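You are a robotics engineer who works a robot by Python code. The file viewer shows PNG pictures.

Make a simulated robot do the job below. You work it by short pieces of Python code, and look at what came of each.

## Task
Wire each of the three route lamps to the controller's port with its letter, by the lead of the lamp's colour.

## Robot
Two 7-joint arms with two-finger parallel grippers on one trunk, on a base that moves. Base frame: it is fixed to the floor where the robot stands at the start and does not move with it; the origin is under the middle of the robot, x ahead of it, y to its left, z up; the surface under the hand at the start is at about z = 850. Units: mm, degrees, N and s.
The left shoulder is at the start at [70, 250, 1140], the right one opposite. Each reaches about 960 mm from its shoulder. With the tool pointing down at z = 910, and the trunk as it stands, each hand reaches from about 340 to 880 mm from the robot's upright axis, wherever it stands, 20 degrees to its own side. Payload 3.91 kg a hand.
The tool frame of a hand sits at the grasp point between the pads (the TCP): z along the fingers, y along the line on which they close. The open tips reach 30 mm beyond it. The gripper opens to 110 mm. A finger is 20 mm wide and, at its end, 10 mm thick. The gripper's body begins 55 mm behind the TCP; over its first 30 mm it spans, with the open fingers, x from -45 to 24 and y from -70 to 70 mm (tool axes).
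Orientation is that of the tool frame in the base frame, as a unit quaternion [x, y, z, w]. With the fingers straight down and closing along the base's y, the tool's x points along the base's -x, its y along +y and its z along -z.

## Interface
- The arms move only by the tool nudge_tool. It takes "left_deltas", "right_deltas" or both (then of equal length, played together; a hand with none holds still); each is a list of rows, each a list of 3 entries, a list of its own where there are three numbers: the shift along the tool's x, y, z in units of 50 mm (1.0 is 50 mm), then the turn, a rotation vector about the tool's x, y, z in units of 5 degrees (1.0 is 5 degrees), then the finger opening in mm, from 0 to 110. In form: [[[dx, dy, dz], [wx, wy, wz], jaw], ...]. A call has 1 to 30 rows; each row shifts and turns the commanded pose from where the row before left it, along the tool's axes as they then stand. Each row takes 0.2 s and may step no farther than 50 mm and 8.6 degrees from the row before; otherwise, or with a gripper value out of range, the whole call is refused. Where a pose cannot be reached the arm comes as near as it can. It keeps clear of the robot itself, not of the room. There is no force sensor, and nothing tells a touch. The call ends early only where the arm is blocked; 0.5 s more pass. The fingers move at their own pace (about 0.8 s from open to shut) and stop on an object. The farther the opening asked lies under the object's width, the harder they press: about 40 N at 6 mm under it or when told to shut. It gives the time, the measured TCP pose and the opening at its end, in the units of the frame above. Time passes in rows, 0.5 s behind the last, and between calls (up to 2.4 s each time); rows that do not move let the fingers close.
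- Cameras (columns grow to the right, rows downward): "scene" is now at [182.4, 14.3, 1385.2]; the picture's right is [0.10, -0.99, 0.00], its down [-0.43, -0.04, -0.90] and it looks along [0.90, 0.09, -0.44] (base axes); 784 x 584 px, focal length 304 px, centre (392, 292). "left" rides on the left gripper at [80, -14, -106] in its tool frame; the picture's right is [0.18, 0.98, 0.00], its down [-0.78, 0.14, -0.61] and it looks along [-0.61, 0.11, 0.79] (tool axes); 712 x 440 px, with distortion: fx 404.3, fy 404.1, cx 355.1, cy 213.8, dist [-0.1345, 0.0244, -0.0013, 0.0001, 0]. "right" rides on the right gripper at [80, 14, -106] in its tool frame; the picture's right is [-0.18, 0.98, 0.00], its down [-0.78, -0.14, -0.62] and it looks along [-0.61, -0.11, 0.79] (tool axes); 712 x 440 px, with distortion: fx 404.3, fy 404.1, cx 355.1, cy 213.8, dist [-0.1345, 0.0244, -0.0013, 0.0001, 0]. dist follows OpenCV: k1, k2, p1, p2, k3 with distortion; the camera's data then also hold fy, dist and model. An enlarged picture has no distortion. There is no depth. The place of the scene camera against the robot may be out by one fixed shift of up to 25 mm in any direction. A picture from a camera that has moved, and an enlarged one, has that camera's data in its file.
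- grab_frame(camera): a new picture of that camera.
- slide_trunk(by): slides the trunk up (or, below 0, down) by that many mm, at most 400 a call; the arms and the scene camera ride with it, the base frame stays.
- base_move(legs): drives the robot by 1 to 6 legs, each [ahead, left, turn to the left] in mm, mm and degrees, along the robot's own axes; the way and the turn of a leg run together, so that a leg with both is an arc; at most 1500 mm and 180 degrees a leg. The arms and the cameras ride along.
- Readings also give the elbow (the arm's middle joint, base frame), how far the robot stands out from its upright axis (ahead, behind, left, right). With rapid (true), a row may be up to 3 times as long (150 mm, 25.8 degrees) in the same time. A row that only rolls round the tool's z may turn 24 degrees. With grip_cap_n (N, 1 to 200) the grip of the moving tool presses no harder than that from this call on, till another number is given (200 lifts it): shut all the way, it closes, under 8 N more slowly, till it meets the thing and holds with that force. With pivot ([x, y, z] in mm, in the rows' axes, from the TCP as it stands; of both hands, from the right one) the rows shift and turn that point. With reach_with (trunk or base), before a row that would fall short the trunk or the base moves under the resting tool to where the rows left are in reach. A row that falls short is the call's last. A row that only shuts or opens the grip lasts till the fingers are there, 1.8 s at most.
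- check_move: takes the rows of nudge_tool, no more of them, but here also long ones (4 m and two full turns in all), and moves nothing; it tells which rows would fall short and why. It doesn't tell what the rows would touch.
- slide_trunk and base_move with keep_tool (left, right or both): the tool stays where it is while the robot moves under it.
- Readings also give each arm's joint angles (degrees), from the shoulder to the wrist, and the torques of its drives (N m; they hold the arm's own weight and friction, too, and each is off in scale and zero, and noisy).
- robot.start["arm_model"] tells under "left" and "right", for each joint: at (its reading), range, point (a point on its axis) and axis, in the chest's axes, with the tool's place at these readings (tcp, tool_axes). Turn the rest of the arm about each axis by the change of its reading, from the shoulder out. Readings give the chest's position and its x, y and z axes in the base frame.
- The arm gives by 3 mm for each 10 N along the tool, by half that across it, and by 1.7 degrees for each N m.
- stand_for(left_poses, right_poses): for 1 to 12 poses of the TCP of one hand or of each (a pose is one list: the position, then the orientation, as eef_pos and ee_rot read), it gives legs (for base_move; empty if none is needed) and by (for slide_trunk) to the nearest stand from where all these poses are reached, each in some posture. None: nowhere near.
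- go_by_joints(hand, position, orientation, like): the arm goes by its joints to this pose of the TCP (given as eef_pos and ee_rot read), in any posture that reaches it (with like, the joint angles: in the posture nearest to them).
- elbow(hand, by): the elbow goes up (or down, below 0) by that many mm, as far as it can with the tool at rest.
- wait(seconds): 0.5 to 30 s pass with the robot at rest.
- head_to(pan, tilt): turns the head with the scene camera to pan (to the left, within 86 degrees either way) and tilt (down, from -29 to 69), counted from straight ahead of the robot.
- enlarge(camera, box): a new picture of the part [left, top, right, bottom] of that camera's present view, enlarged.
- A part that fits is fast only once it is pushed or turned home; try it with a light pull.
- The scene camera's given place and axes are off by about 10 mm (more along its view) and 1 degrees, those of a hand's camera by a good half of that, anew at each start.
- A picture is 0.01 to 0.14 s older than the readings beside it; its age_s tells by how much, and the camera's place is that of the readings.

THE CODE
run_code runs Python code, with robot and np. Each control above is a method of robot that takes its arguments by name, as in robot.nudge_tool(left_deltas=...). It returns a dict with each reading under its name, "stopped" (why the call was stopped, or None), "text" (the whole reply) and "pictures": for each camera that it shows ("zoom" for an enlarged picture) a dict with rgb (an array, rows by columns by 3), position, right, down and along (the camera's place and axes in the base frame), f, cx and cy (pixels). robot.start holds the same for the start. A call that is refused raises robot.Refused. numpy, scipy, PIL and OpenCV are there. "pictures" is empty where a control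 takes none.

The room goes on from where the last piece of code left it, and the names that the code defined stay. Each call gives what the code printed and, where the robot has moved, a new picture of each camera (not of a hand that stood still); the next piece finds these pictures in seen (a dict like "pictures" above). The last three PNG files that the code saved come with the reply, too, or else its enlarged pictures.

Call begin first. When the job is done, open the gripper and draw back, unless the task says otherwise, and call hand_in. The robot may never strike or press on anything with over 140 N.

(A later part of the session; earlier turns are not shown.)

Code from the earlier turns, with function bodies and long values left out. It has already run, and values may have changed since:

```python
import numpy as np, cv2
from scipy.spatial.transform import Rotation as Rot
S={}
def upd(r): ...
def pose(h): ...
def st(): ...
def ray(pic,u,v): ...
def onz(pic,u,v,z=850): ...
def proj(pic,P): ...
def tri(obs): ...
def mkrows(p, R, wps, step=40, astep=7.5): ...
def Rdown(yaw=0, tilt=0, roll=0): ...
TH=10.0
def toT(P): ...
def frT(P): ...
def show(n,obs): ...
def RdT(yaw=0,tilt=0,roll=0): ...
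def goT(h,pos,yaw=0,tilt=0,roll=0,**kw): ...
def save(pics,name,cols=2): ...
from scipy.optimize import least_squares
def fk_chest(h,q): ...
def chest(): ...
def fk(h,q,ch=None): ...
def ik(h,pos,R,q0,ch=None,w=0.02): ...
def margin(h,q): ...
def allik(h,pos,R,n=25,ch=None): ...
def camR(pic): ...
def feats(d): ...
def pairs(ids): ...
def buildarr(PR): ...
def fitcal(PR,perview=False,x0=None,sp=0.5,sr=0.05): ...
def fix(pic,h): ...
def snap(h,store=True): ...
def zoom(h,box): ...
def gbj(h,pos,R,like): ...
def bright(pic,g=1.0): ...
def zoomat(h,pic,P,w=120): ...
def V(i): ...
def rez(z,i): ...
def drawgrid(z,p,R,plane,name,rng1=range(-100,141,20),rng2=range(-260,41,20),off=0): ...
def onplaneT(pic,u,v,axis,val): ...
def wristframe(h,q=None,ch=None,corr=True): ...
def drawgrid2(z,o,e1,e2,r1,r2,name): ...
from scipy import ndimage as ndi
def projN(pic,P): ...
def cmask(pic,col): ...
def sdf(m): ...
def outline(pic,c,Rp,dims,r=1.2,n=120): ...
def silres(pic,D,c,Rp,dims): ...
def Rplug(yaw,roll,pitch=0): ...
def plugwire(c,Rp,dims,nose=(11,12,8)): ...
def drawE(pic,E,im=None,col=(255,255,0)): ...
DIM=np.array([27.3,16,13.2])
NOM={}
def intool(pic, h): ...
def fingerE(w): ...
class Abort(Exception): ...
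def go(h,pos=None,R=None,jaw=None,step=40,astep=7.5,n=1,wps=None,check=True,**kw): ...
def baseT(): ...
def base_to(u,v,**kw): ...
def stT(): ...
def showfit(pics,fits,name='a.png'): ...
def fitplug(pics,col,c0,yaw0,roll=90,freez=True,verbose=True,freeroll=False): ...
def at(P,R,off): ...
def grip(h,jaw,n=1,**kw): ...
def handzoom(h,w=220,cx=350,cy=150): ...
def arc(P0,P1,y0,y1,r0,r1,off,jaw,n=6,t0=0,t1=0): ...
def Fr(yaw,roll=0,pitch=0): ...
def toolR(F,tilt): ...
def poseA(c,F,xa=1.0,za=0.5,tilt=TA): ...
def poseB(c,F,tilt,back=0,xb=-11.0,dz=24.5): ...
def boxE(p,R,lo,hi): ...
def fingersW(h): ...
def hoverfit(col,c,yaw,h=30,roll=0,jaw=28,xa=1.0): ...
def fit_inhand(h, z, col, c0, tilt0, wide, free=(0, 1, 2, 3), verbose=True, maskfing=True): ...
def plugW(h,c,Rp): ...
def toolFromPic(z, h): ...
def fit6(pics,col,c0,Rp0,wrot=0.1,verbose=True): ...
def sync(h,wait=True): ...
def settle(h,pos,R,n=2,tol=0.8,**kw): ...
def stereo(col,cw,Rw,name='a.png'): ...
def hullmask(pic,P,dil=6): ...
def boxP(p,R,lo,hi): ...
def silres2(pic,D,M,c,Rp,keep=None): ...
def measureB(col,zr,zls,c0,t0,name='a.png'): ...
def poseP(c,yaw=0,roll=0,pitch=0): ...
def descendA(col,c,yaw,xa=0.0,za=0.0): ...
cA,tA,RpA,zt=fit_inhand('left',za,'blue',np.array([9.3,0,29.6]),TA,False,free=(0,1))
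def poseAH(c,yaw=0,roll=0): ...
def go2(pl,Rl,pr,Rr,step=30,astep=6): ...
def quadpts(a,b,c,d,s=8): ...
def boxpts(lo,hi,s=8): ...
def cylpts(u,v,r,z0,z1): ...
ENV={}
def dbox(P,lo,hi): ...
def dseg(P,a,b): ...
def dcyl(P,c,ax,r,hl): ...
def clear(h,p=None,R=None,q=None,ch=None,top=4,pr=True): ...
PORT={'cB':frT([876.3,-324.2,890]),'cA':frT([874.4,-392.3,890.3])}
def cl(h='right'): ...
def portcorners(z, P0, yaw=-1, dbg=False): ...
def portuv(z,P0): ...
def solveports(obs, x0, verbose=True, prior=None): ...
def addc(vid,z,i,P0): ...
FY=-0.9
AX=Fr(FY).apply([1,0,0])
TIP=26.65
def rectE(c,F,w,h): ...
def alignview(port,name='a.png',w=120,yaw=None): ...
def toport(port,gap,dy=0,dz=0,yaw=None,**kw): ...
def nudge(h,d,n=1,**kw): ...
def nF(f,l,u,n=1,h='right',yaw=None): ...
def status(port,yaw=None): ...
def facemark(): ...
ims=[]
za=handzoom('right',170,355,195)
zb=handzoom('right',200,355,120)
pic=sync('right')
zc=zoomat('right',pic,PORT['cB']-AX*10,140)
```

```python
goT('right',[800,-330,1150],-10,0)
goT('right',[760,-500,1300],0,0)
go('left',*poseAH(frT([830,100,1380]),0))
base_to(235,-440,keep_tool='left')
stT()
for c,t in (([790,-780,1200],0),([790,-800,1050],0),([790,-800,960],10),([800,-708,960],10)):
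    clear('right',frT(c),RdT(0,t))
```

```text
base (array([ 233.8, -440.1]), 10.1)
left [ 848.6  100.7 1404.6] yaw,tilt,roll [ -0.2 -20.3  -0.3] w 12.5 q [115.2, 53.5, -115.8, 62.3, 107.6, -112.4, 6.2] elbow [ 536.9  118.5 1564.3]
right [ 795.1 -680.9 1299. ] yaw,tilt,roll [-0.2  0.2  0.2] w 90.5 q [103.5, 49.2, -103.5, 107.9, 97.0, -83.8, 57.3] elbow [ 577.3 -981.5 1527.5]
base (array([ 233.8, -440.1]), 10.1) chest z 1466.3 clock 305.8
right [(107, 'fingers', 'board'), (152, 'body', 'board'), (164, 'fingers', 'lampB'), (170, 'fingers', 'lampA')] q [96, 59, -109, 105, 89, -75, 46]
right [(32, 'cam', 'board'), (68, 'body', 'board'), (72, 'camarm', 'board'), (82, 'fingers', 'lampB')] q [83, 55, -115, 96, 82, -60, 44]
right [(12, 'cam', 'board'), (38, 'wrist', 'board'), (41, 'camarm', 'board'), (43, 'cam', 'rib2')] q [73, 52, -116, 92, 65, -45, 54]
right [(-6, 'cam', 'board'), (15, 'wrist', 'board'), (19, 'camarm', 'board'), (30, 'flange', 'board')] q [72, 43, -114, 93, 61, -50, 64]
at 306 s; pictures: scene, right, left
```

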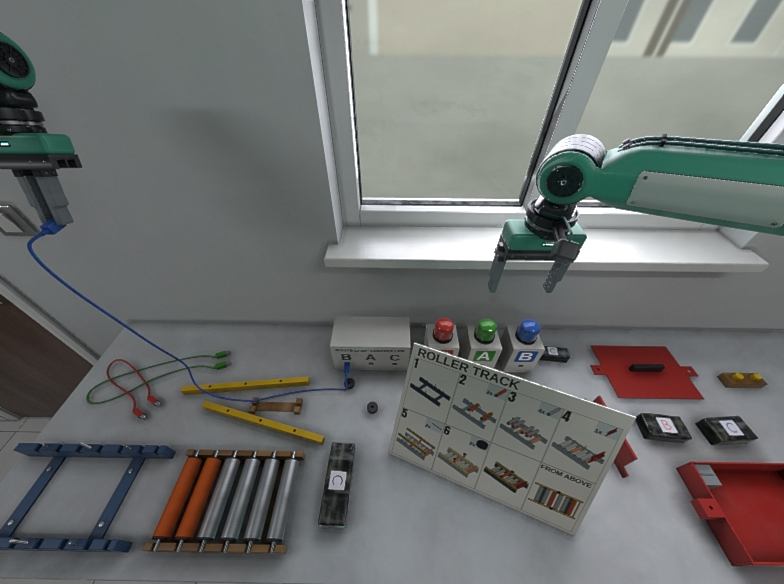

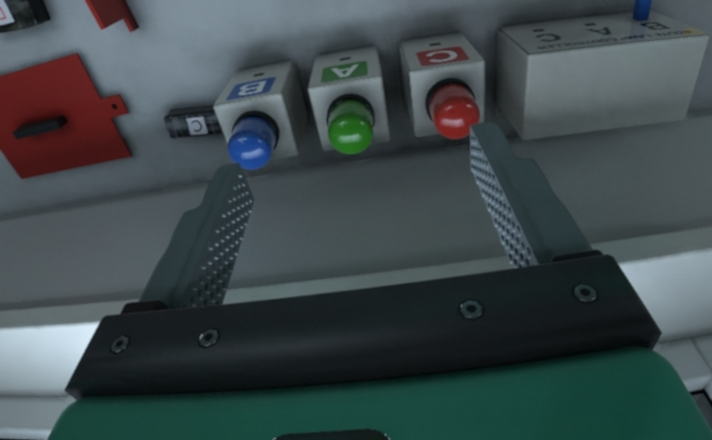

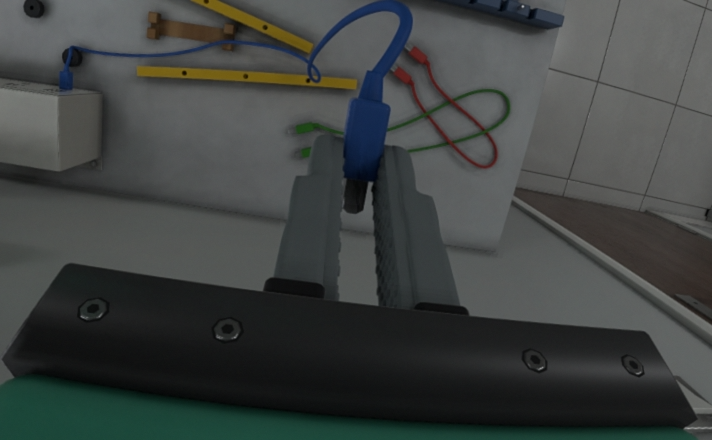

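```python
def pathclear(h,wps,ds=15):
    p,R=pose(h); q=np.array(S[h+'_joint angles']); worst=(1e9,)
    for w in wps:
        p1,R1=w[0],w[1]; rv=(R.inv()*R1).as_rotvec()
        n=max(1,int(np.linalg.norm(p1-p)/ds),int(np.degrees(np.linalg.norm(rv))/5))
        for k in range(1,n+1):
            pk=p+(p1-p)*k/n; Rk=R*Rot.from_rotvec(rv*k/n)
            q,e=ik(h,pk,Rk,q); c=clear(h,pk,Rk,q,pr=False)
            if c<worst[0]: worst=(c,pk,Rk,q)
        p,R=p1,R1
    print('worst at',toT(worst[1]),end=' '); clear(h,*worst[1:],top=3)
    return worst[0]
def gosafe(h,p,R,minc=12,**kw):
    if pathclear(h,[(p,R)])<minc: raise Abort('too tight')
    go(h,p,R,**kw); c=clear(h,q=np.array(S[h+'_joint angles']),top=3)
    if c<minc-5: raise Abort('tight now')
PORT['lC']=frT([870,-595,891]);PORT['lA']=frT([868,-708,891]);PORT['lB']=frT([866,-822,891])
LV=[]
def lampviews(names,w=120):
    pic=sync('right'); d=dict(pic=pic)
    for n in names: d[n]=zoomat('right',pic,PORT[n],w)
    LV.append(d); return pic
gosafe('right',frT([820,-740,1220]),RdT(100,-10),jaw=110); W1=snap('right')
gosafe('right',frT([830,-700,1200]),RdT(70,0)); W2=snap('right')
gosafe('right',frT([810,-790,1200]),RdT(0,-10)); W3=snap('right')
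gosafe('right',frT([815,-790,1040]),RdT(0,0),step=20); W4=lampviews(['lB','lA','lC'])
save([bright(W1),bright(W2),bright(W3),bright(W4)],'a.png')
```

```text
worst at [ 820. -740. 1220.] right [(125, 'fingers', 'board'), (139, 'body', 'sill'), (156, 'fingers', 'sill')] q [98, 49, -110, 103, 85, -82, -46]
right [(128, 'fingers', 'board'), (137, 'body', 'sill'), (153, 'fingers', 'sill')] q [98, 49, -109, 104, 85, -83, -46]
worst at [ 830. -700. 1200.] right [(108, 'fingers', 'board'), (115, 'body', 'sill'), (144, 'fingers', 'lampA')] q [94, 47, -106, 99, 90, -77, -18]
right [(108, 'fingers', 'board'), (116, 'body', 'sill'), (144, 'fingers', 'lampA')] q [92, 48, -105, 100, 89, -77, -18]
worst at [ 827.5 -707.5 1199.5] right [(109, 'fingers', 'board'), (117, 'body', 'sill'), (144, 'fingers', 'lampA')] q [92, 48, -105, 100, 89, -77, -14]
right [(122, 'fingers', 'board'), (148, 'sidebox', 'sill'), (155, 'fingers', 'lampB')] q [94, 55, -107, 95, 98, -84, 39]
worst at [ 815. -790. 1040.] right [(36, 'cam', 'board'), (57, 'fingers', 'lampB'), (61, 'fingers', 'lampA')] q [80, 52, -111, 91, 82, -62, 42]
right [(37, 'cam', 'board'), (55, 'fingers', 'lampB'), (60, 'fingers', 'lampA')] q [80, 52, -110, 92, 82, -62, 42]
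at 319 s; pictures: scene, right, a.png
```

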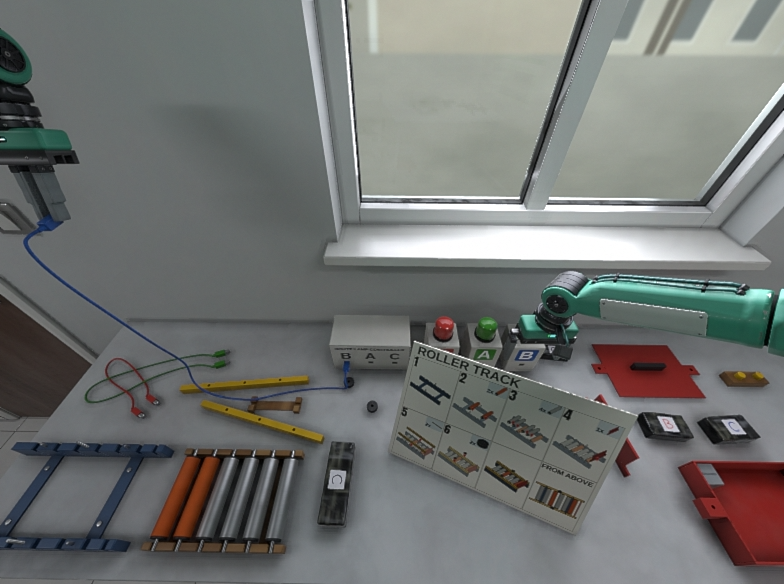

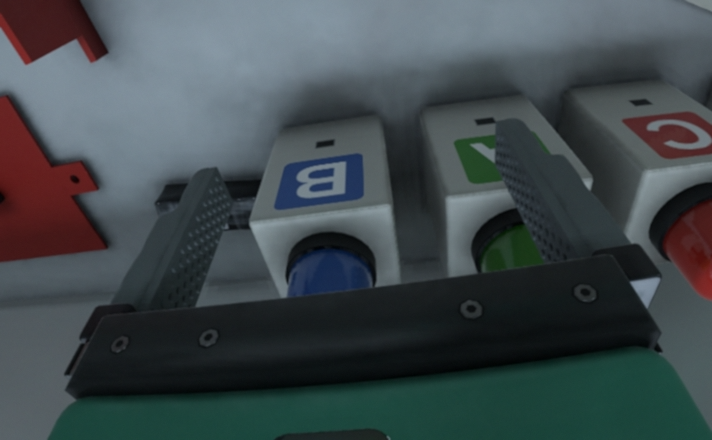

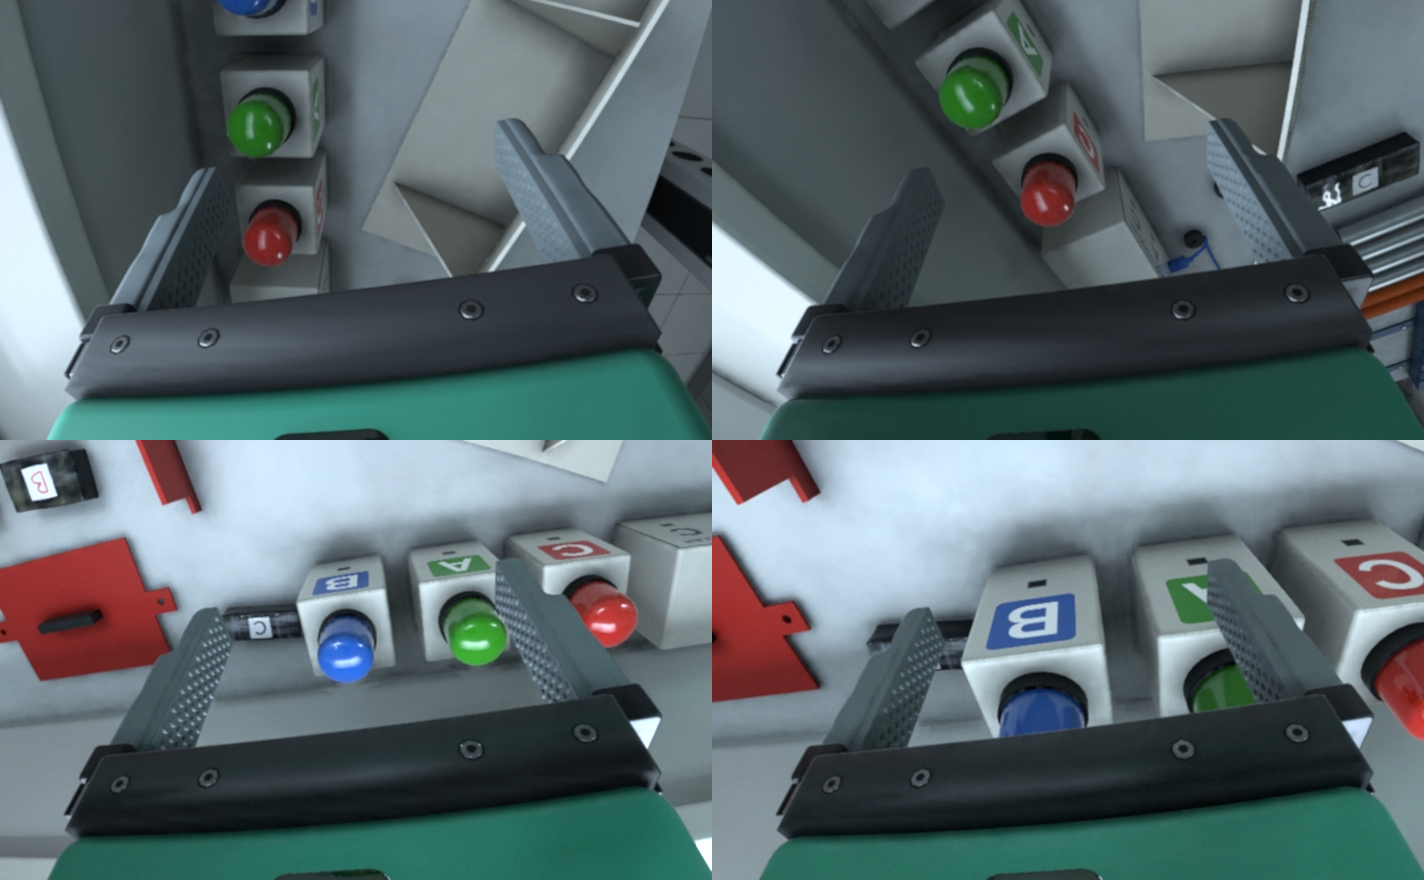

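```python
gosafe('right',frT([808,-810,925]),RdT(0,5),step=15); W5=lampviews(['lB','lA'])
gosafe('right',frT([818,-740,925]),RdT(5,0),step=15); W6=lampviews(['lA','lC','lB'])
def drawenv(pic):
    im=np.ascontiguousarray(bright(pic,.8))
    for n,P in ENV.items():
        if n in('wall','sill'): continue
        P=frT(P); P=P[((P-pic['position'])@pic['along'])>0.6*np.linalg.norm(P-pic['position'],axis=1)]
        for u,v in projN(pic,P)[::2]:
            if 0<=u<712 and 0<=v<440: im[int(v),int(u)]=(255,255,0) if n!='rib1' else (255,0,255)
    return im
save([drawenv(w) for w in(W1,W2,W3,W4)]+[bright(W5),bright(W6)],'a.png')
for n in('lB','lA','lC'):
    obs=[]
    for d in LV:
        if n in d:
            b=portcorners(d[n],PORT[n])
            if b: obs.append((d[n],b[2],b[3])); print(n,round(b[0]),round(b[4]),onplaneT(d[n],b[2],b[3],0,toT(PORT[n])[0]))
save([bright(d[n]) for d in LV for n in('lB','lA','lC') if n in d],'b.png')
```

```text
worst at [ 813.  -797.6  990.4] right [(27, 'cam', 'board'), (39, 'sidebox', 'lampB'), (42, 'fingers', 'lampB')] q [75, 51, -112, 88, 78, -55, 43]
right [(30, 'sidebox', 'lampB'), (40, 'body', 'lampB'), (42, 'body', 'lampA')] q [69, 49, -113, 82, 74, -46, 44]
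worst at [ 818. -740.  925.] right [(20, 'sidebox', 'lampA'), (20, 'body', 'lampB'), (27, 'body', 'lampA')] q [69, 40, -113, 79, 79, -52, 41]
right [(21, 'body', 'lampB'), (22, 'sidebox', 'lampA'), (27, 'body', 'lampA')] q [70, 40, -113, 80, 79, -52, 41]
lB 20 53 [ 866.  -819.6  894.5]
lB 21 85 [ 866.  -820.2  891.9]
lB 234 58 [ 866.  -843.3  891.6]
lA 348 40 [ 868.  -665.6  885.1]
lA 23 79 [ 868.  -707.5  893.6]
lC 23 58 [ 870.  -593.7  894. ]
lC 22 81 [ 870.  -594.9  893.4]
at 324 s; pictures: scene, right, a.png, b.png
```

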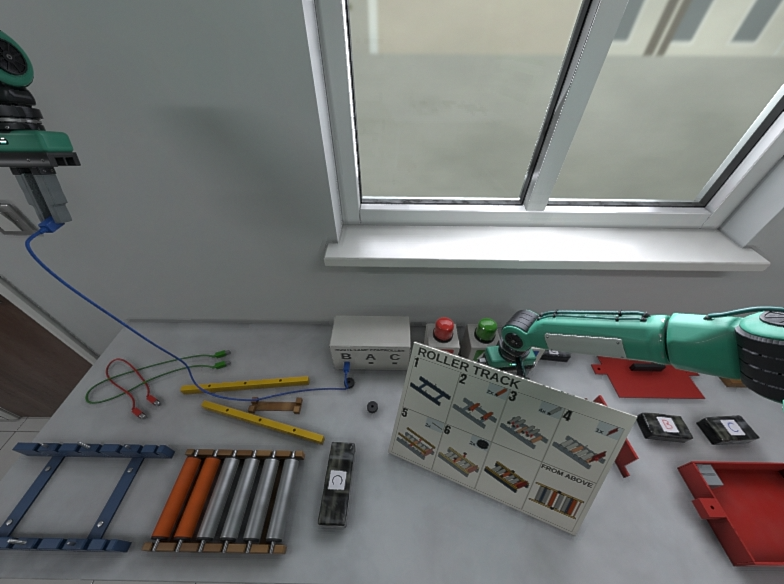

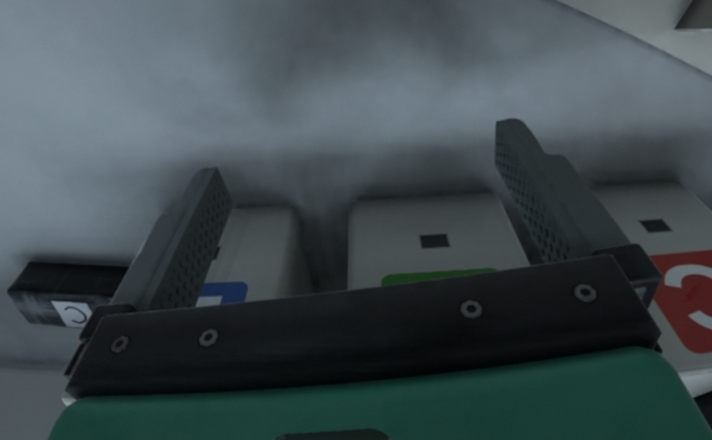

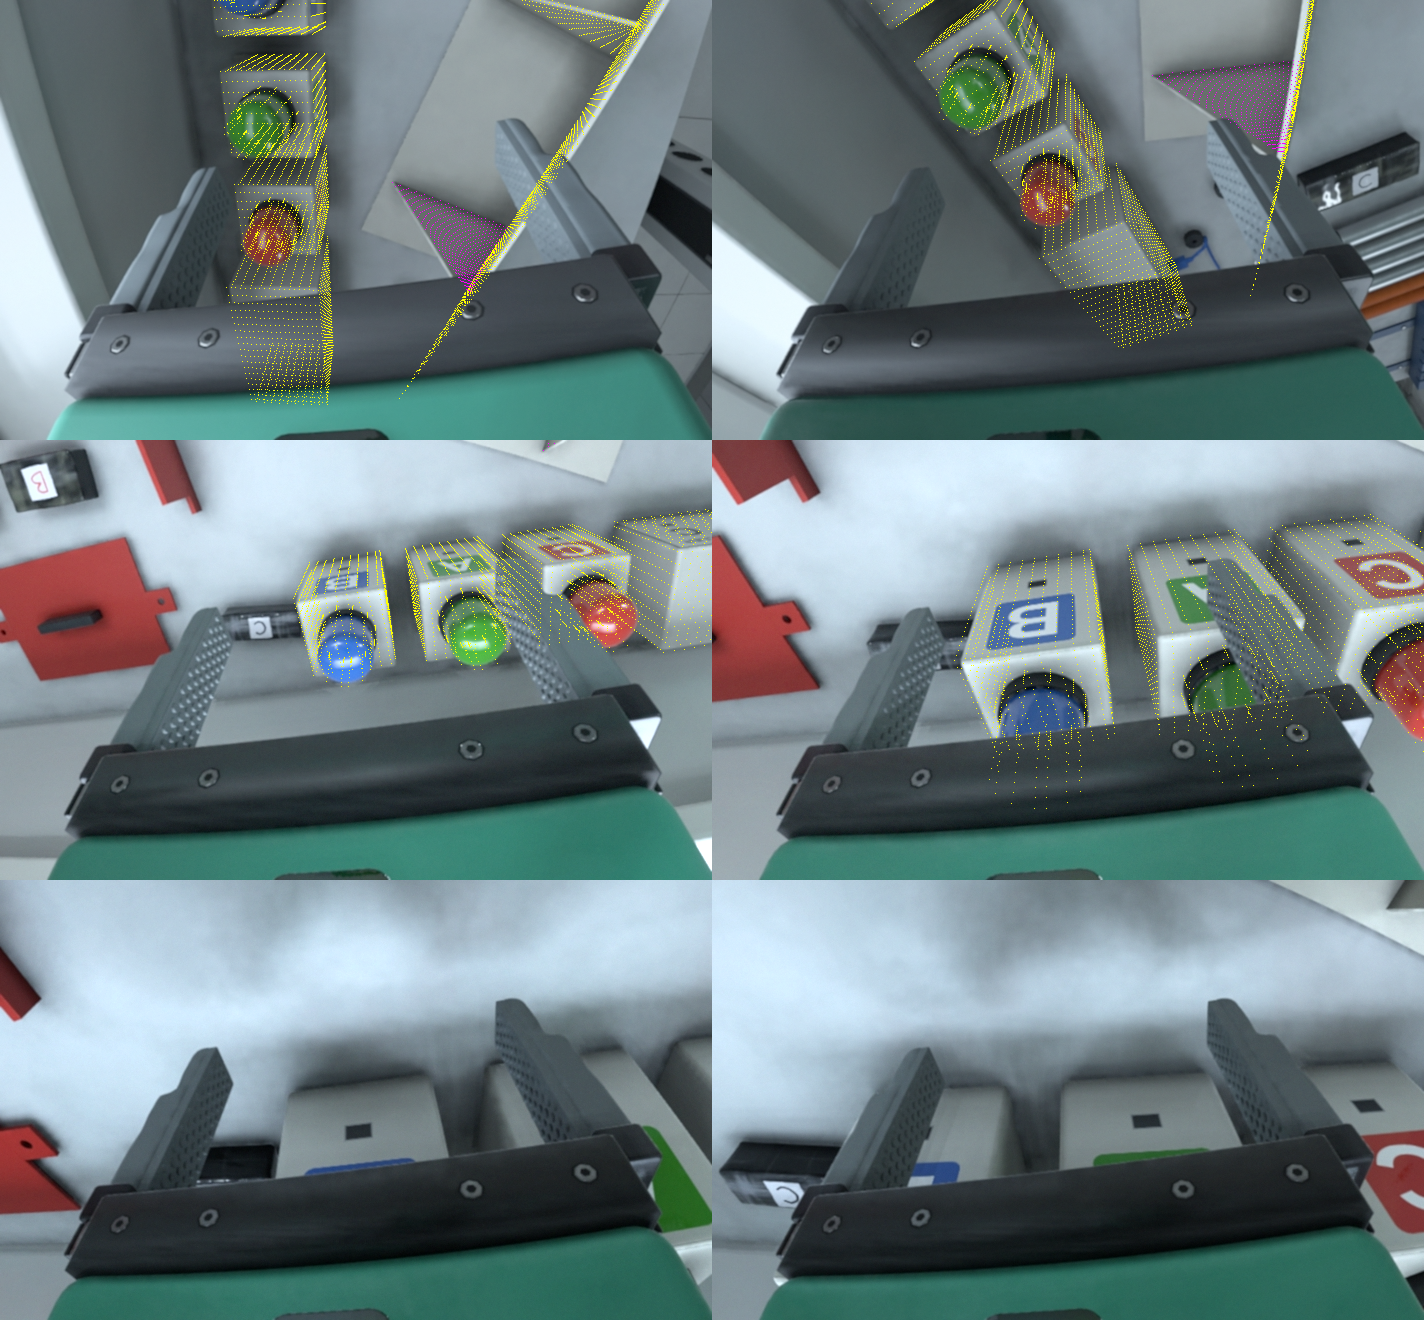

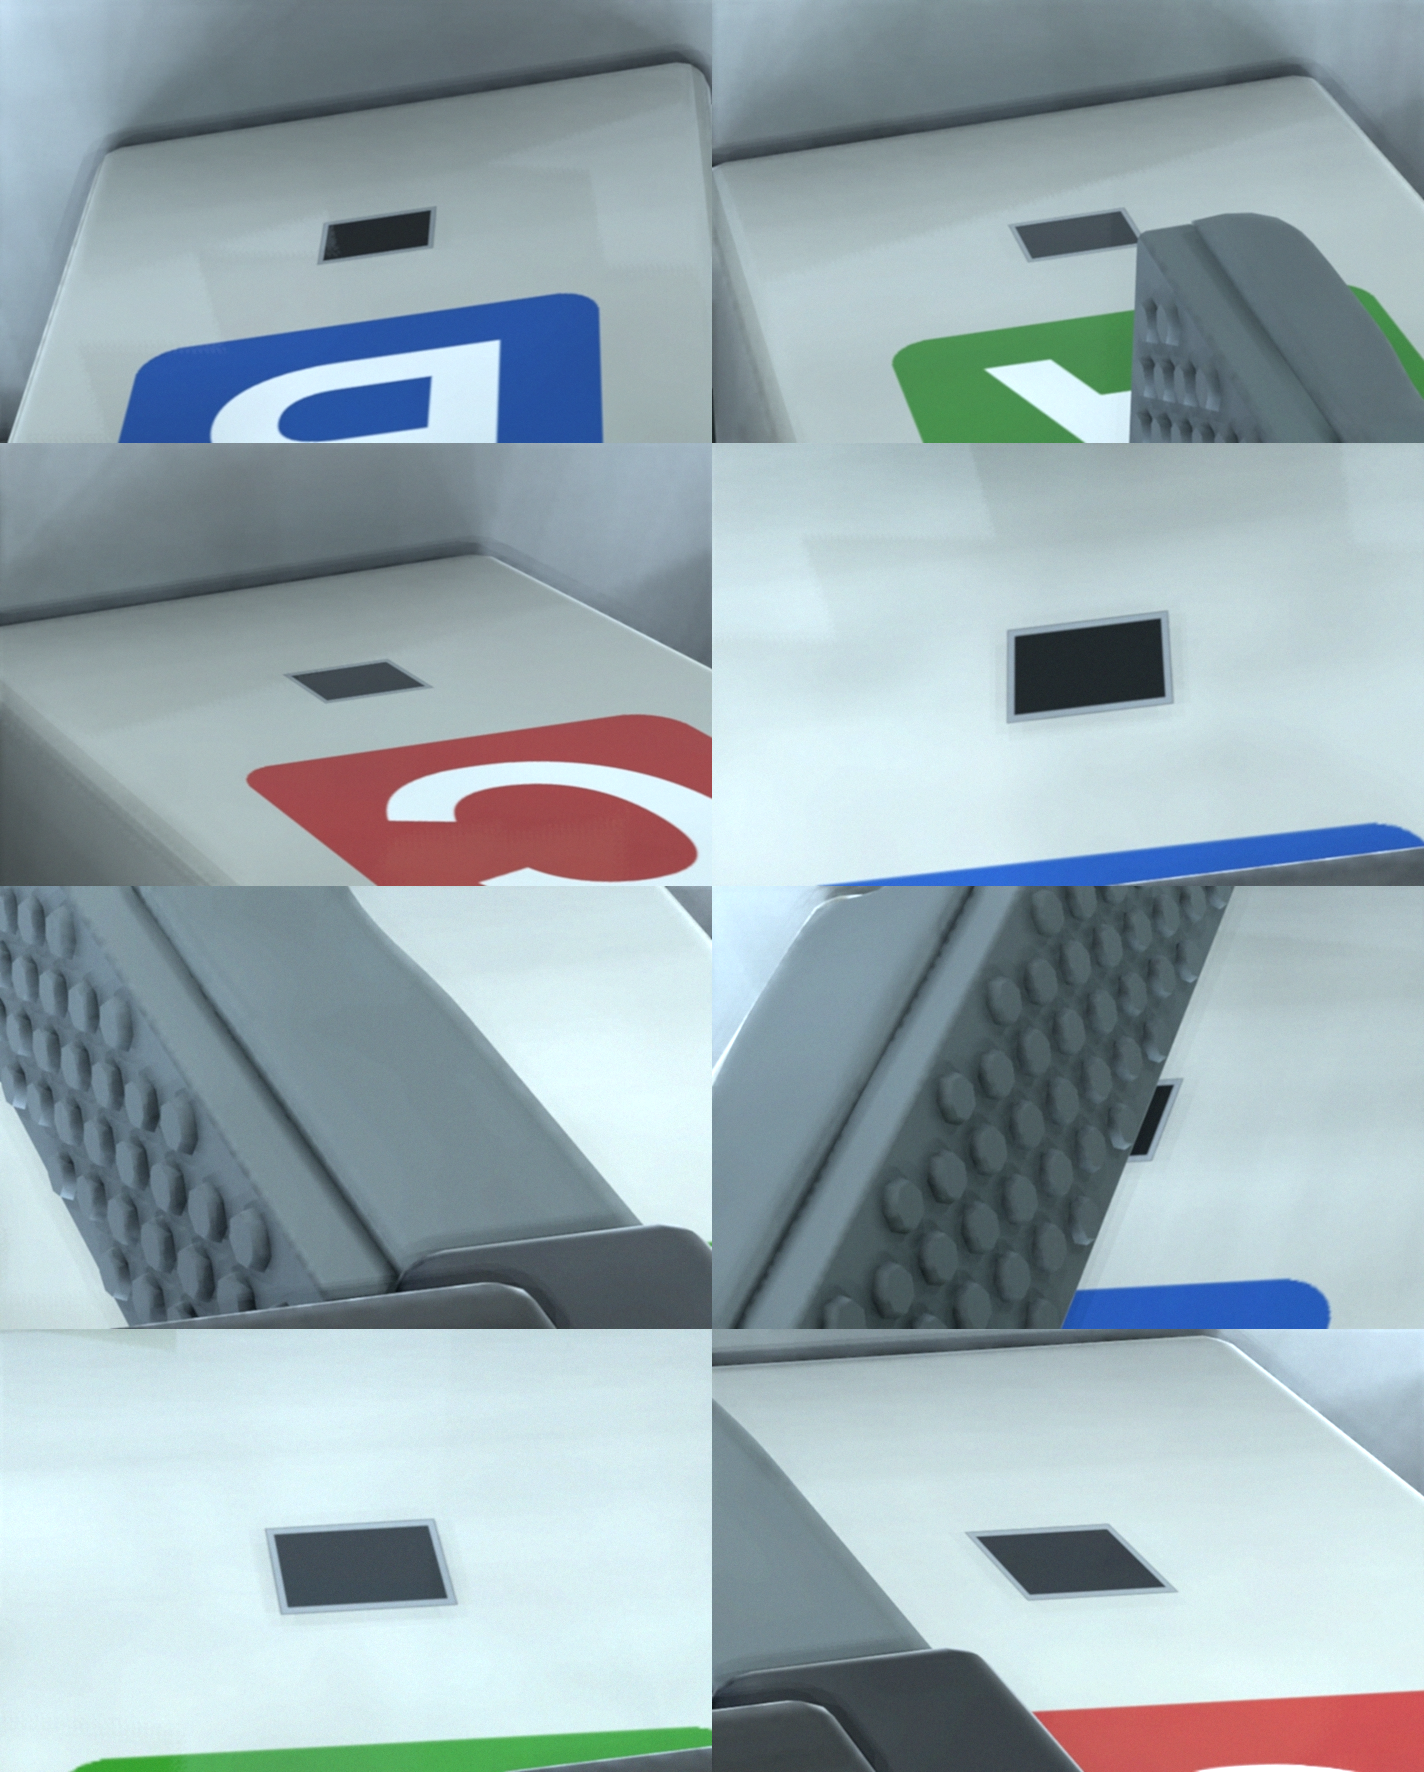

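```python
OBS=[]
addc(1,LV[0]['lB'],2,PORT['lB']);addc(1,LV[0]['lC'],0,PORT['lC']);addc(2,LV[1]['lB'],2,PORT['lB']);addc(3,LV[2]['lA'],1,PORT['lA']);addc(3,LV[2]['lC'],0,PORT['lC'])
OBS+=[(1,LV[0]['lA'],1,(-6.5,-4.5),1015-712,226),(1,LV[0]['lA'],1,(-6.5,4.5),1031-712,258),(3,LV[2]['lB'],2,(6.5,-4.5),1173-712,1084-886)]
XL,offs=solveports(OBS,np.array([871,-594,891,-0.9,113.]),prior=np.array([10,10,0.8,3,3]))
for i,n in enumerate(['lC','lA','lB']): PORT[n]=frT(XL[:3])-Fr(XL[3]).apply([0,i*XL[4],0]); print(n,toT(PORT[n]))
# dome: silhouettes in W1
for uv in [(243,240),(299,240),(303,222),(228,125),(284,125),(295,112)]: print(uv,toT(onz(W1,*uv,1005)),toT(onz(W1,*uv,978)))
show('red dome',[(W1,270,241),(W2,1048-712,199),(W3,608,620-440)])
show('green dome',[(W1,256,129),(W2,970-712,99),(W3,476,636-440)])
print('ring front',toT(onz(W4,332,235,972)),toT(onz(W4,288,275,981)),toT(onz(W4,375,270,981)), 'top edge',toT(onz(W4,320,213,971)))
show('edge',[(W1,668,3),(W1,668,3.1)]) if 0 else None
print('top edge',toT(onz(W1,662,3,1116)),toT(onz(W1,590,120,1116)),toT(onz(W2,1302-712,3,1116)),toT(onz(W2,1284-712,140,1116)))
```

```text
ports [871.38, -592.29, 891.19, -0.95, 114.2] sd [0.68, 0.76, 0.67, 0.04, 0.42] rms 0.55 {1: array([-0.1,  0.4,  0.1]), 2: array([-0.4,  0.2, -0.4]), 3: array([ 0.5, -0.7,  0.4])}
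lC [ 871.4 -592.3  891.2]
lA [ 869.5 -706.5  891.2]
lB [ 867.6 -820.7  891.2]
(243, 240) [ 941.8 -590.9 1005. ] [ 951.8 -573.7  978. ]
(299, 240) [ 884.7 -592.  1005. ] [ 890.1 -574.9  978. ]
(303, 222) [ 879.3 -612.6 1005. ] [ 884.2 -597.2  978. ]
(228, 125) [ 939.3 -709.  1005. ] [ 949.1 -701.4  978. ]
(284, 125) [ 889.6 -708.5 1005. ] [ 895.4 -700.8  978. ]
(295, 112) [ 879.3 -719.8 1005. ] [ 884.2 -713.   978. ]
red dome T [ 909.9 -598.9 1020.4] base [1000.1 -431.8 1020.4] res [1.  0.4 1.2]
green dome T [ 913.4 -707.1 1010.7] base [1022.3 -537.8 1010.7] res [0.5 1.6 1.5]
ring front [ 884.7 -815.2  972. ] [ 904.1 -846.4  981. ] [ 909.  -793.8  981. ] top edge [ 868.3 -818.6  971. ]
top edge [ 660.4 -812.1 1116. ] [ 687.6 -746.1 1116. ] [ 710.  -693.3 1116. ] [ 735.1 -626.1 1116. ]
at 324 s; pictures: none, as the robot has not moved
```

```python
for n in 'CAB':
    u,v,_=toT(PORT['l'+n])
    ENV['lamp'+n]=np.r_[boxpts([u,v-41,851],[u+85,v+41,971],5),cylpts(u+43,v,29,971,982),cylpts(u+43,v,26,982,1015),cylpts(u+43,v,18,1015,1032)]
ENV['board']=np.r_[quadpts([650,-444.4,851],[491,-832,851],[630,-887,1116],[789,-499,1116],6),quadpts([787,-497,1116],[628,-886,1116],[628,-886,1118],[787,-497,1118],3)]
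def trial(port,t,xb=-11,gaps=(4,-12.5),q0=None,ch=None,h='right'):
    for gap in gaps:
        c=port+Fr(FY).apply([-TIP-gap,0,0]); p,R=poseB(c,Fr(FY),t,xb=xb)
        q,e=ik(h,p,R,np.array(S[h+'_joint angles']) if q0 is None else q0,ch)
        print('t',t,'gap',gap,'e',round(e,1),end=' '); clear(h,p,R,q,ch)
for n,ts in(('lB',(12,)),('lA',(12,8)),('lC',(8,5,3)),('cA',(10,5)),('cC',(5,2))):
    print(n)
    for t in ts: trial(PORT[n],t)
```

```text
lB
t 12 gap 4 e 0.0 right [(24, 'sidebox', 'lampB'), (30, 'fingers', 'lampB'), (34, 'body', 'lampB'), (36, 'body', 'lampA')] q [67, 49, -112, 81, 66, -40, 49]
t 12 gap -12.5 e 0.0 right [(14, 'fingers', 'lampB'), (15, 'sidebox', 'lampB'), (18, 'body', 'lampB'), (19, 'body', 'lampA')] q [67, 47, -112, 78, 69, -40, 47]
lA
t 12 gap 4 e 0.0 right [(21, 'wrist', 'board'), (22, 'forearm', 'board'), (24, 'sidebox', 'lampA'), (26, 'cam', 'board')] q [66, 39, -110, 84, 58, -47, 63]
t 12 gap -12.5 e 0.0 right [(14, 'fingers', 'lampA'), (15, 'sidebox', 'lampA'), (18, 'body', 'lampA'), (18, 'body', 'lampB')] q [67, 38, -111, 81, 61, -47, 61]
t 8 gap 4 e 0.0 right [(18, 'sidebox', 'lampA'), (28, 'body', 'lampA'), (28, 'body', 'lampB'), (30, 'cam', 'board')] q [67, 38, -112, 82, 66, -48, 59]
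t 8 gap -12.5 e 0.0 right [(8, 'sidebox', 'lampA'), (12, 'body', 'lampA'), (12, 'body', 'lampB'), (14, 'body', 'lampC')] q [68, 37, -112, 78, 68, -48, 56]
lC
t 8 gap 4 e 0.0 right [(-9, 'cam', 'rib1'), (-3, 'wrist', 'board'), (-3, 'cam', 'board'), (1, 'forearm', 'board')] q [67, 26, -111, 79, 63, -53, 68]
t 8 gap -12.5 e 0.0 right [(-8, 'cam', 'rib1'), (7, 'cam', 'board'), (8, 'wrist', 'board'), (8, 'sidebox', 'lampC')] q [67, 25, -111, 76, 66, -53, 65]
t 5 gap 4 e 0.0 right [(-8, 'cam', 'rib1'), (-1, 'cam', 'board'), (4, 'wrist', 'board'), (10, 'forearm', 'board')] q [67, 25, -111, 77, 68, -54, 64]
t 5 gap -12.5 e 0.0 right [(-1, 'cam', 'rib1'), (4, 'sidebox', 'lampC'), (8, 'body', 'lampC'), (8, 'body', 'lampA')] q [68, 24, -111, 74, 71, -54, 62]
t 3 gap 4 e 0.0 right [(-8, 'cam', 'rib1'), (1, 'cam', 'board'), (10, 'wrist', 'board'), (13, 'sidebox', 'lampC')] q [68, 25, -112, 76, 72, -55, 62]
t 3 gap -12.5 e 0.0 right [(1, 'sidebox', 'lampC'), (3, 'cam', 'rib1'), (5, 'body', 'lampC'), (6, 'body', 'lampA')] q [68, 23, -111, 72, 74, -54, 59]
cA
t 10 gap 4 e 0.0 right [(4, 'forearm', 'board'), (20, 'sidebox', 'ctl'), (29, 'fingers', 'ctl'), (30, 'body', 'ctl')] q [65, 2, -111, 63, 64, -58, 76]
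t 10 gap -12.5 e 0.0 right [(1, 'forearm', 'board'), (13, 'fingers', 'ctl'), (13, 'body', 'ctl'), (16, 'sidebox', 'ctl')] q [65, 0, -111, 59, 66, -57, 73]
t 5 gap 4 e 0.0 right [(2, 'forearm', 'board'), (14, 'sidebox', 'ctl'), (22, 'body', 'ctl'), (30, 'fingers', 'ctl')] q [65, 0, -111, 59, 72, -59, 70]
t 5 gap -12.5 e 0.0 right [(3, 'forearm', 'board'), (6, 'body', 'ctl'), (13, 'sidebox', 'ctl'), (13, 'fingers', 'ctl')] q [65, -1, -110, 55, 74, -58, 66]
cC
t 5 gap 4 e 0.0 right [(-26, 'forearm', 'board'), (10, 'wrist', 'board'), (12, 'camarm', 'board'), (14, 'sidebox', 'ctl')] q [66, 10, -111, 68, 70, -58, 70]
t 5 gap -12.5 e 0.0 right [(-18, 'forearm', 'board'), (7, 'body', 'ctl'), (13, 'sidebox', 'ctl'), (14, 'fingers', 'ctl')] q [67, 8, -111, 64, 72, -57, 67]
t 2 gap 4 e 0.0 right [(-20, 'forearm', 'board'), (12, 'sidebox', 'ctl'), (15, 'camarm', 'board'), (15, 'wrist', 'board')] q [67, 9, -111, 65, 75, -59, 66]
t 2 gap -12.5 e 0.0 right [(-10, 'forearm', 'board'), (3, 'body', 'ctl'), (11, 'sidebox', 'ctl'), (14, 'fingers', 'ctl')] q [67, 7, -110, 61, 77, -58, 63]
at 324 s; pictures: none, as the robot has not moved
```

```python
HB={'fingers':([-10,-22,-55],[10,22,30]),'body':([-24,-70,-110],[24,70,-55]),'sidebox':([-46,-20,-112],[-24,20,-66]),'camarm':([0,-14,-136],[80,14,-122])}
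def clear(h,p=None,R=None,q=None,ch=None,top=4,pr=True,full=False):
    if p is None: p,R=pose(h)
    if q is None: q,e=ik(h,p,R,np.array(S[h+'_joint angles']),ch)
    t,Rt,pts,axs=fk(h,q,ch); w=p+R.apply([0,0,-190]); el=pts[3]; fa=(pts[4]-pts[5]);fa/=np.linalg.norm(fa)
    out=[]
    for n,PT in ENV.items():
        P=frT(PT); Pt=R.inv().apply(P-p)
        for k,(lo,hi) in HB.items(): out.append((dbox(Pt,lo,hi).min(),k,n))
        out.append((dbox((Pt-NOM[h][0])@NOM[h][1],[-14,-14,-28],[14,14,2]).min(),'cam',n))
        out.append((dcyl(Pt,np.array([0,0,-135.]),np.array([0,0,1.]),36,27).min(),'flange',n))
        out.append((min(dcyl(P,w,axs[5],36,37).min(),dcyl(P,w,axs[5],20,50).min()),'wrist',n))
        out.append(((dseg(P,w+fa*55,w+fa*330)-43).min(),'forearm',n))
        out.append(((dseg(P,el,pts[1])-62).min(),'upper',n))
    out.sort()
    if pr: print(h,[(round(a),b,c) for a,b,c in out[:top]],'q',np.round(q).astype(int).tolist())
    return out if full else out[0][0]
gosafe('right',frT([812,-800,930]),RdT(0,3),step=15)
gosafe('right',frT([815,-800,1200]),RdT(0,0),step=25)
def chT(u,v,z,yaw=0): return frT([u,v,z]),Rot.from_euler('z',TH+yaw,degrees=True).as_matrix()
def bestq(h,p,R,ch,n=30):
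    out=[]
    for q in allik(h,p,R,n,ch):
        if margin(h,q)>6:
            o=[x for x in clear(h,p,R,q,ch,pr=False,full=True) if x[1] in('wrist','forearm','upper')]
            out.append((round(o[0][0]),round(margin(h,q)),np.round(q).astype(int).tolist()))
    return sorted(out)[::-1]
c=PORT['lC']+Fr(FY).apply([-TIP-3,0,0])
for t,xb in((5,-11),(7,-9),(2,-14)):
    for gap in(3,-12.5):
        p,R=poseB(PORT['lC']+Fr(FY).apply([-TIP-gap,0,0]),Fr(FY),t,xb=xb)
        o=[x for x in clear('left',p,R,np.array([67,25,-111,77,68,-54,64]),pr=False,full=True) if x[1] not in('wrist','forearm','upper')]
        print(t,xb,gap,[(round(a),b,c) for a,b,c in o[:4]])
p,R=poseB(c,Fr(FY),5)
for v in(-1000,-1150):
    print(v,bestq('left',p,R,chT(240,v,1490))[:6])
```

```text
worst at [ 817.7 -755.1  927.3] right [(24, 'sidebox', 'lampA'), (24, 'sidebox', 'lampB'), (25, 'body', 'lampB')] q [70, 42, -113, 79, 78, -51, 41]
right [(30, 'sidebox', 'lampB'), (38, 'body', 'lampB'), (40, 'body', 'lampA')] q [69, 47, -112, 82, 76, -49, 42]
worst at [ 812.5 -800.3 1004.9] right [(23, 'cam', 'board'), (44, 'fingers', 'lampB'), (53, 'camarm', 'board')] q [76, 51, -111, 89, 79, -57, 43]
ERR right [-2.7 -3.6  1.2] 0.2
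right [(131, 'fingers', 'board'), (156, 'fingers', 'lampB'), (161, 'sidebox', 'sill')] q [93, 60, -105, 101, 89, -77, 42]
5 -11 3 [(12, 'cam', 'board'), (15, 'sidebox', 'lampC'), (15, 'camarm', 'rib1'), (19, 'camarm', 'board')]
5 -11 -12.5 [(4, 'sidebox', 'lampC'), (8, 'body', 'lampC'), (8, 'body', 'lampA'), (15, 'fingers', 'lampC')]
7 -9 3 [(11, 'cam', 'board'), (12, 'camarm', 'rib1'), (16, 'sidebox', 'lampC'), (18, 'camarm', 'board')]
7 -9 -12.5 [(5, 'sidebox', 'lampC'), (9, 'body', 'lampC'), (9, 'body', 'lampA'), (12, 'fingers', 'lampC')]
2 -14 3 [(12, 'cam', 'board'), (12, 'sidebox', 'lampC'), (19, 'camarm', 'rib1'), (21, 'camarm', 'board')]
2 -14 -12.5 [(1, 'sidebox', 'lampC'), (6, 'body', 'lampC'), (7, 'body', 'lampA'), (17, 'flange', 'lampC')]
-1000 [(-4, 18, [73, 42, -129, 69, -88, 34, -149]), (-9, 29, [68, 45, -118, 69, 85, -40, 31]), (-13, 22, [63, 46, -109, 69, -99, 43, -150]), (-13, 22, [63, 46, -109, 69, -100, 44, -150]), (-16, 22, [59, 47, -102, 69, -103, 46, -150]), (-23, 61, [48, 47, -83, 69, 68, -54, 26])]
-1150 [(5, 27, [65, 4, 117, 53, 103, 54, 111]), (5, 26, [64, 3, 116, 53, 104, 54, 112]), (5, 24, [55, 1, 96, 53, -59, -64, -64]), (4, 24, [51, 1, 88, 53, 128, 67, 119]), (-13, 47, [57, 51, -100, 53, 95, -44, 1]), (-24, 51, [40, 49, -63, 53, 73, -56, -1])]
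at 328 s; pictures: scene, right
```

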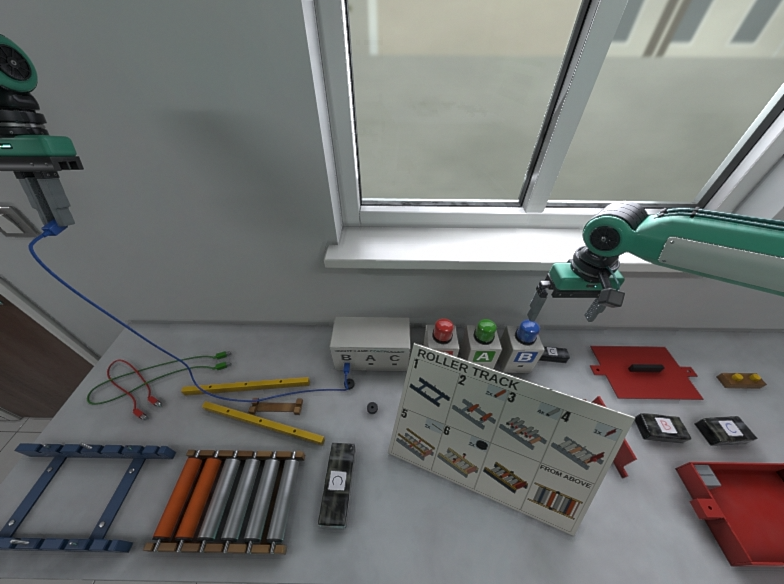

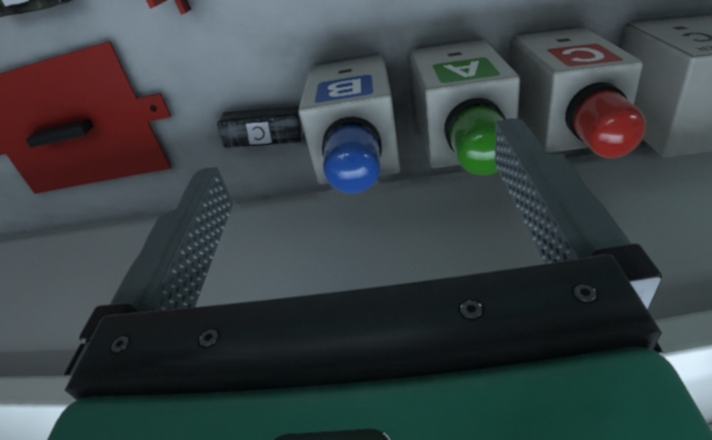

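```python
r=upd(robot.slide_trunk(by=30))
for z in(1400,1480,1560):
    for v in(-380,):
        c=frT([840,v,z])
        ql,el=ik('left',*poseAH(c,0,-45),np.array(S['left_joint angles'])); qr,er=ik('right',*poseB(c,Fr(0,45),12),np.array(S['right_joint angles']))
        print(z,v,ql,round(el,1),qr,round(er,1))
```

```text
1400 -380 [ 98.3  33.8 -96.5  79.4 144.1 -76.1  30.7] 0.0 [ 92.3  30.1 -85.3 103.8  92.9 -49.   78.8] 0.0
1480 -380 [104.7  32.6 -95.2  76.6 147.7 -81.2  34.4] 0.0 [ 99.9  29.2 -83.  101.  101.  -53.7  78. ] 0.0
1560 -380 [110.6  30.2 -93.6  71.1 151.1 -87.2  37.7] 0.0 [106.7  27.4 -80.4  95.7 108.3 -59.1  76.4] 0.0
at 329 s; pictures: scene, right, left
```

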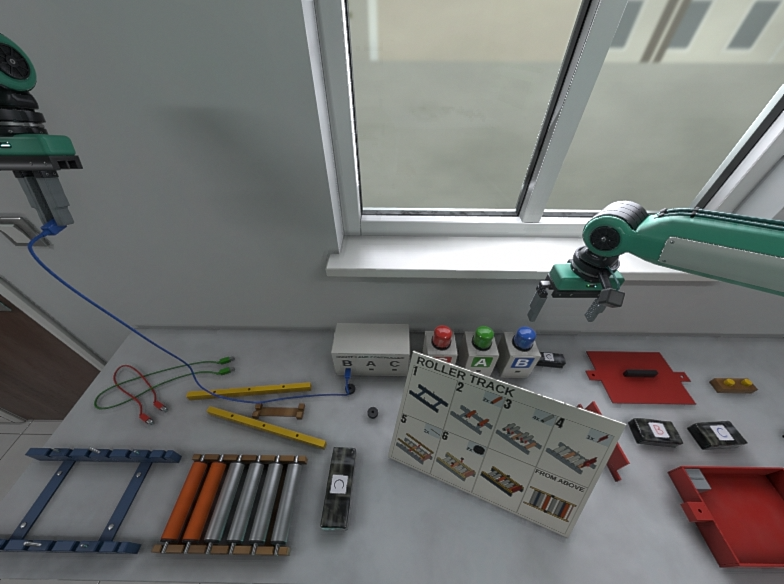

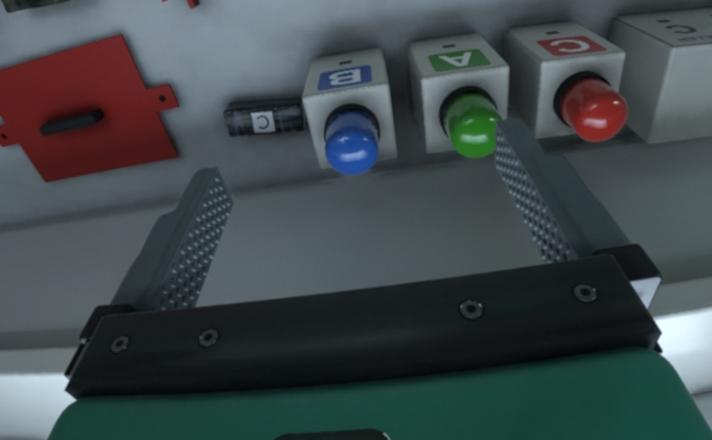

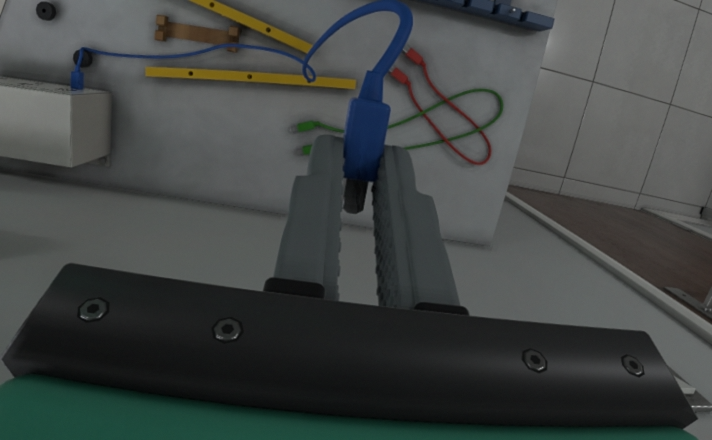

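```python
def stereo2(col,cw,Rw,name='b.png'):
    picR=sync('right'); zr=zoomat('right',picR,cw,170); zl=handzoom('left',220,360,140)
    pr,Rr=toolFromPic(zr,'right'); pl,Rl=toolFromPic(zl,'left'); w=S['left_width'];wr=S['right_width']
    rel=boxP(cw,Rot.from_matrix(Rw),[-45,-4,-4],[-13,4,4])
    fl=[boxP(pl,Rl,[-10.5,w/2-.5,-30],[10.5,w/2+12,30.5]),boxP(pl,Rl,[-10.5,-w/2-12,-30],[10.5,-w/2+.5,30.5])]
    fr=[boxP(pr,Rr,[-10.5,wr/2-.5,-30],[10.5,wr/2+12,30.5]),boxP(pr,Rr,[-10.5,-wr/2-12,-30],[10.5,-wr/2+.5,30.5])]
    def mk(z,L):
        m=np.zeros(z['rgb'].shape[:2],bool)
        for P in L: m|=hullmask(z,P)
        return ndi.gaussian_filter((~m).astype(float),2)
    pics=[zr,zl]; Ms=[mk(zr,[rel,fl[1],fr[0]]),mk(zl,[rel,fl[0],fl[1],fr[0]])]; Ds=[sdf(cmask(z,col)) for z in pics]
    def un(x): return cw+x[:3],Rw@Rot.from_rotvec(np.radians(x[3:]*4)).as_matrix()
    def f(x):
        c,Rp=un(x); return np.r_[np.concatenate([silres2(z,D,M,c,Rp) for z,D,M in zip(pics,Ds,Ms)]),x[:3]*.03,x[3:]*[.2,.6,.6]]
    x=np.ones(6)*.05
    for fs in(1.5,.6,.3): x=least_squares(f,x,loss='cauchy',f_scale=fs,bounds=(-8,8)).x
    c,Rp=un(x); print('stereo d',x[:3],'rot',x[3:]*4,'in right',Rr.inv().apply(c-pr),'in left',Rl.inv().apply(c-pl))
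    E=plugwire(c,Rp,DIM,(13,12,8))
    save([drawE(z,E,np.ascontiguousarray(bright(z,.7))) for z in pics],name)
    return c,Rp,x[3]*4
def ho_start(col,HO,tb):
    go('left',*poseAH(HO,0,-45),step=25,astep=6)
    go('right',*poseB(HO,Fr(0,45),tb,back=110),jaw=32,step=35)
    sync('left'); cw,Rw=plugW('left',cA,RpA)
    go('right',*poseB(cw,Fr(0,45),tb,back=45),step=20)
    settle('right',*poseB(cw,Fr(0,45),tb,back=20),step=12,n=1)
    sync('left'); cw,Rw=plugW('left',cA,RpA)
    return stereo2(col,cw,Rw)
goT('right',[780,-700,1450],0,5,15)
go('left',*poseAH(frT([850,-80,1520]),0,-30),step=25,astep=6)
HO=frT([860,-380,1580]); TB=12
cw,Rw,dr=ho_start('blue',HO,TB); stT()
```

```text
ERR left [ 3.1 -2.8 -0. ] 0.6
stereo d [-0.2 -0.1  0.4] rot [-0.3 -0.6  0.3] in right [-9.4 -0.1 45.3] in left [ 9.5 -0.1 29.5]
left [ 880.4 -360.2 1598.1] yaw,tilt,roll [ -0.2 -19.7 -45.2] w 12.5 q [107.0, 27.4, -84.4, 64.6, 145.3, -93.2, 40.4] elbow [ 656.7  -24.2 1607.5]
right [ 842.6 -405.9 1610.7] yaw,tilt,roll [ 0.1 11.9 45.3] w 32.4 q [110.9, 27.6, -82.1, 90.9, 114.6, -60.3, 71.5] elbow [ 643.8 -858.2 1632.7]
base (array([ 233.8, -440. ]), 10.1) chest z 1499.1 clock 347.6
at 348 s; pictures: scene, right, left, b.png
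```

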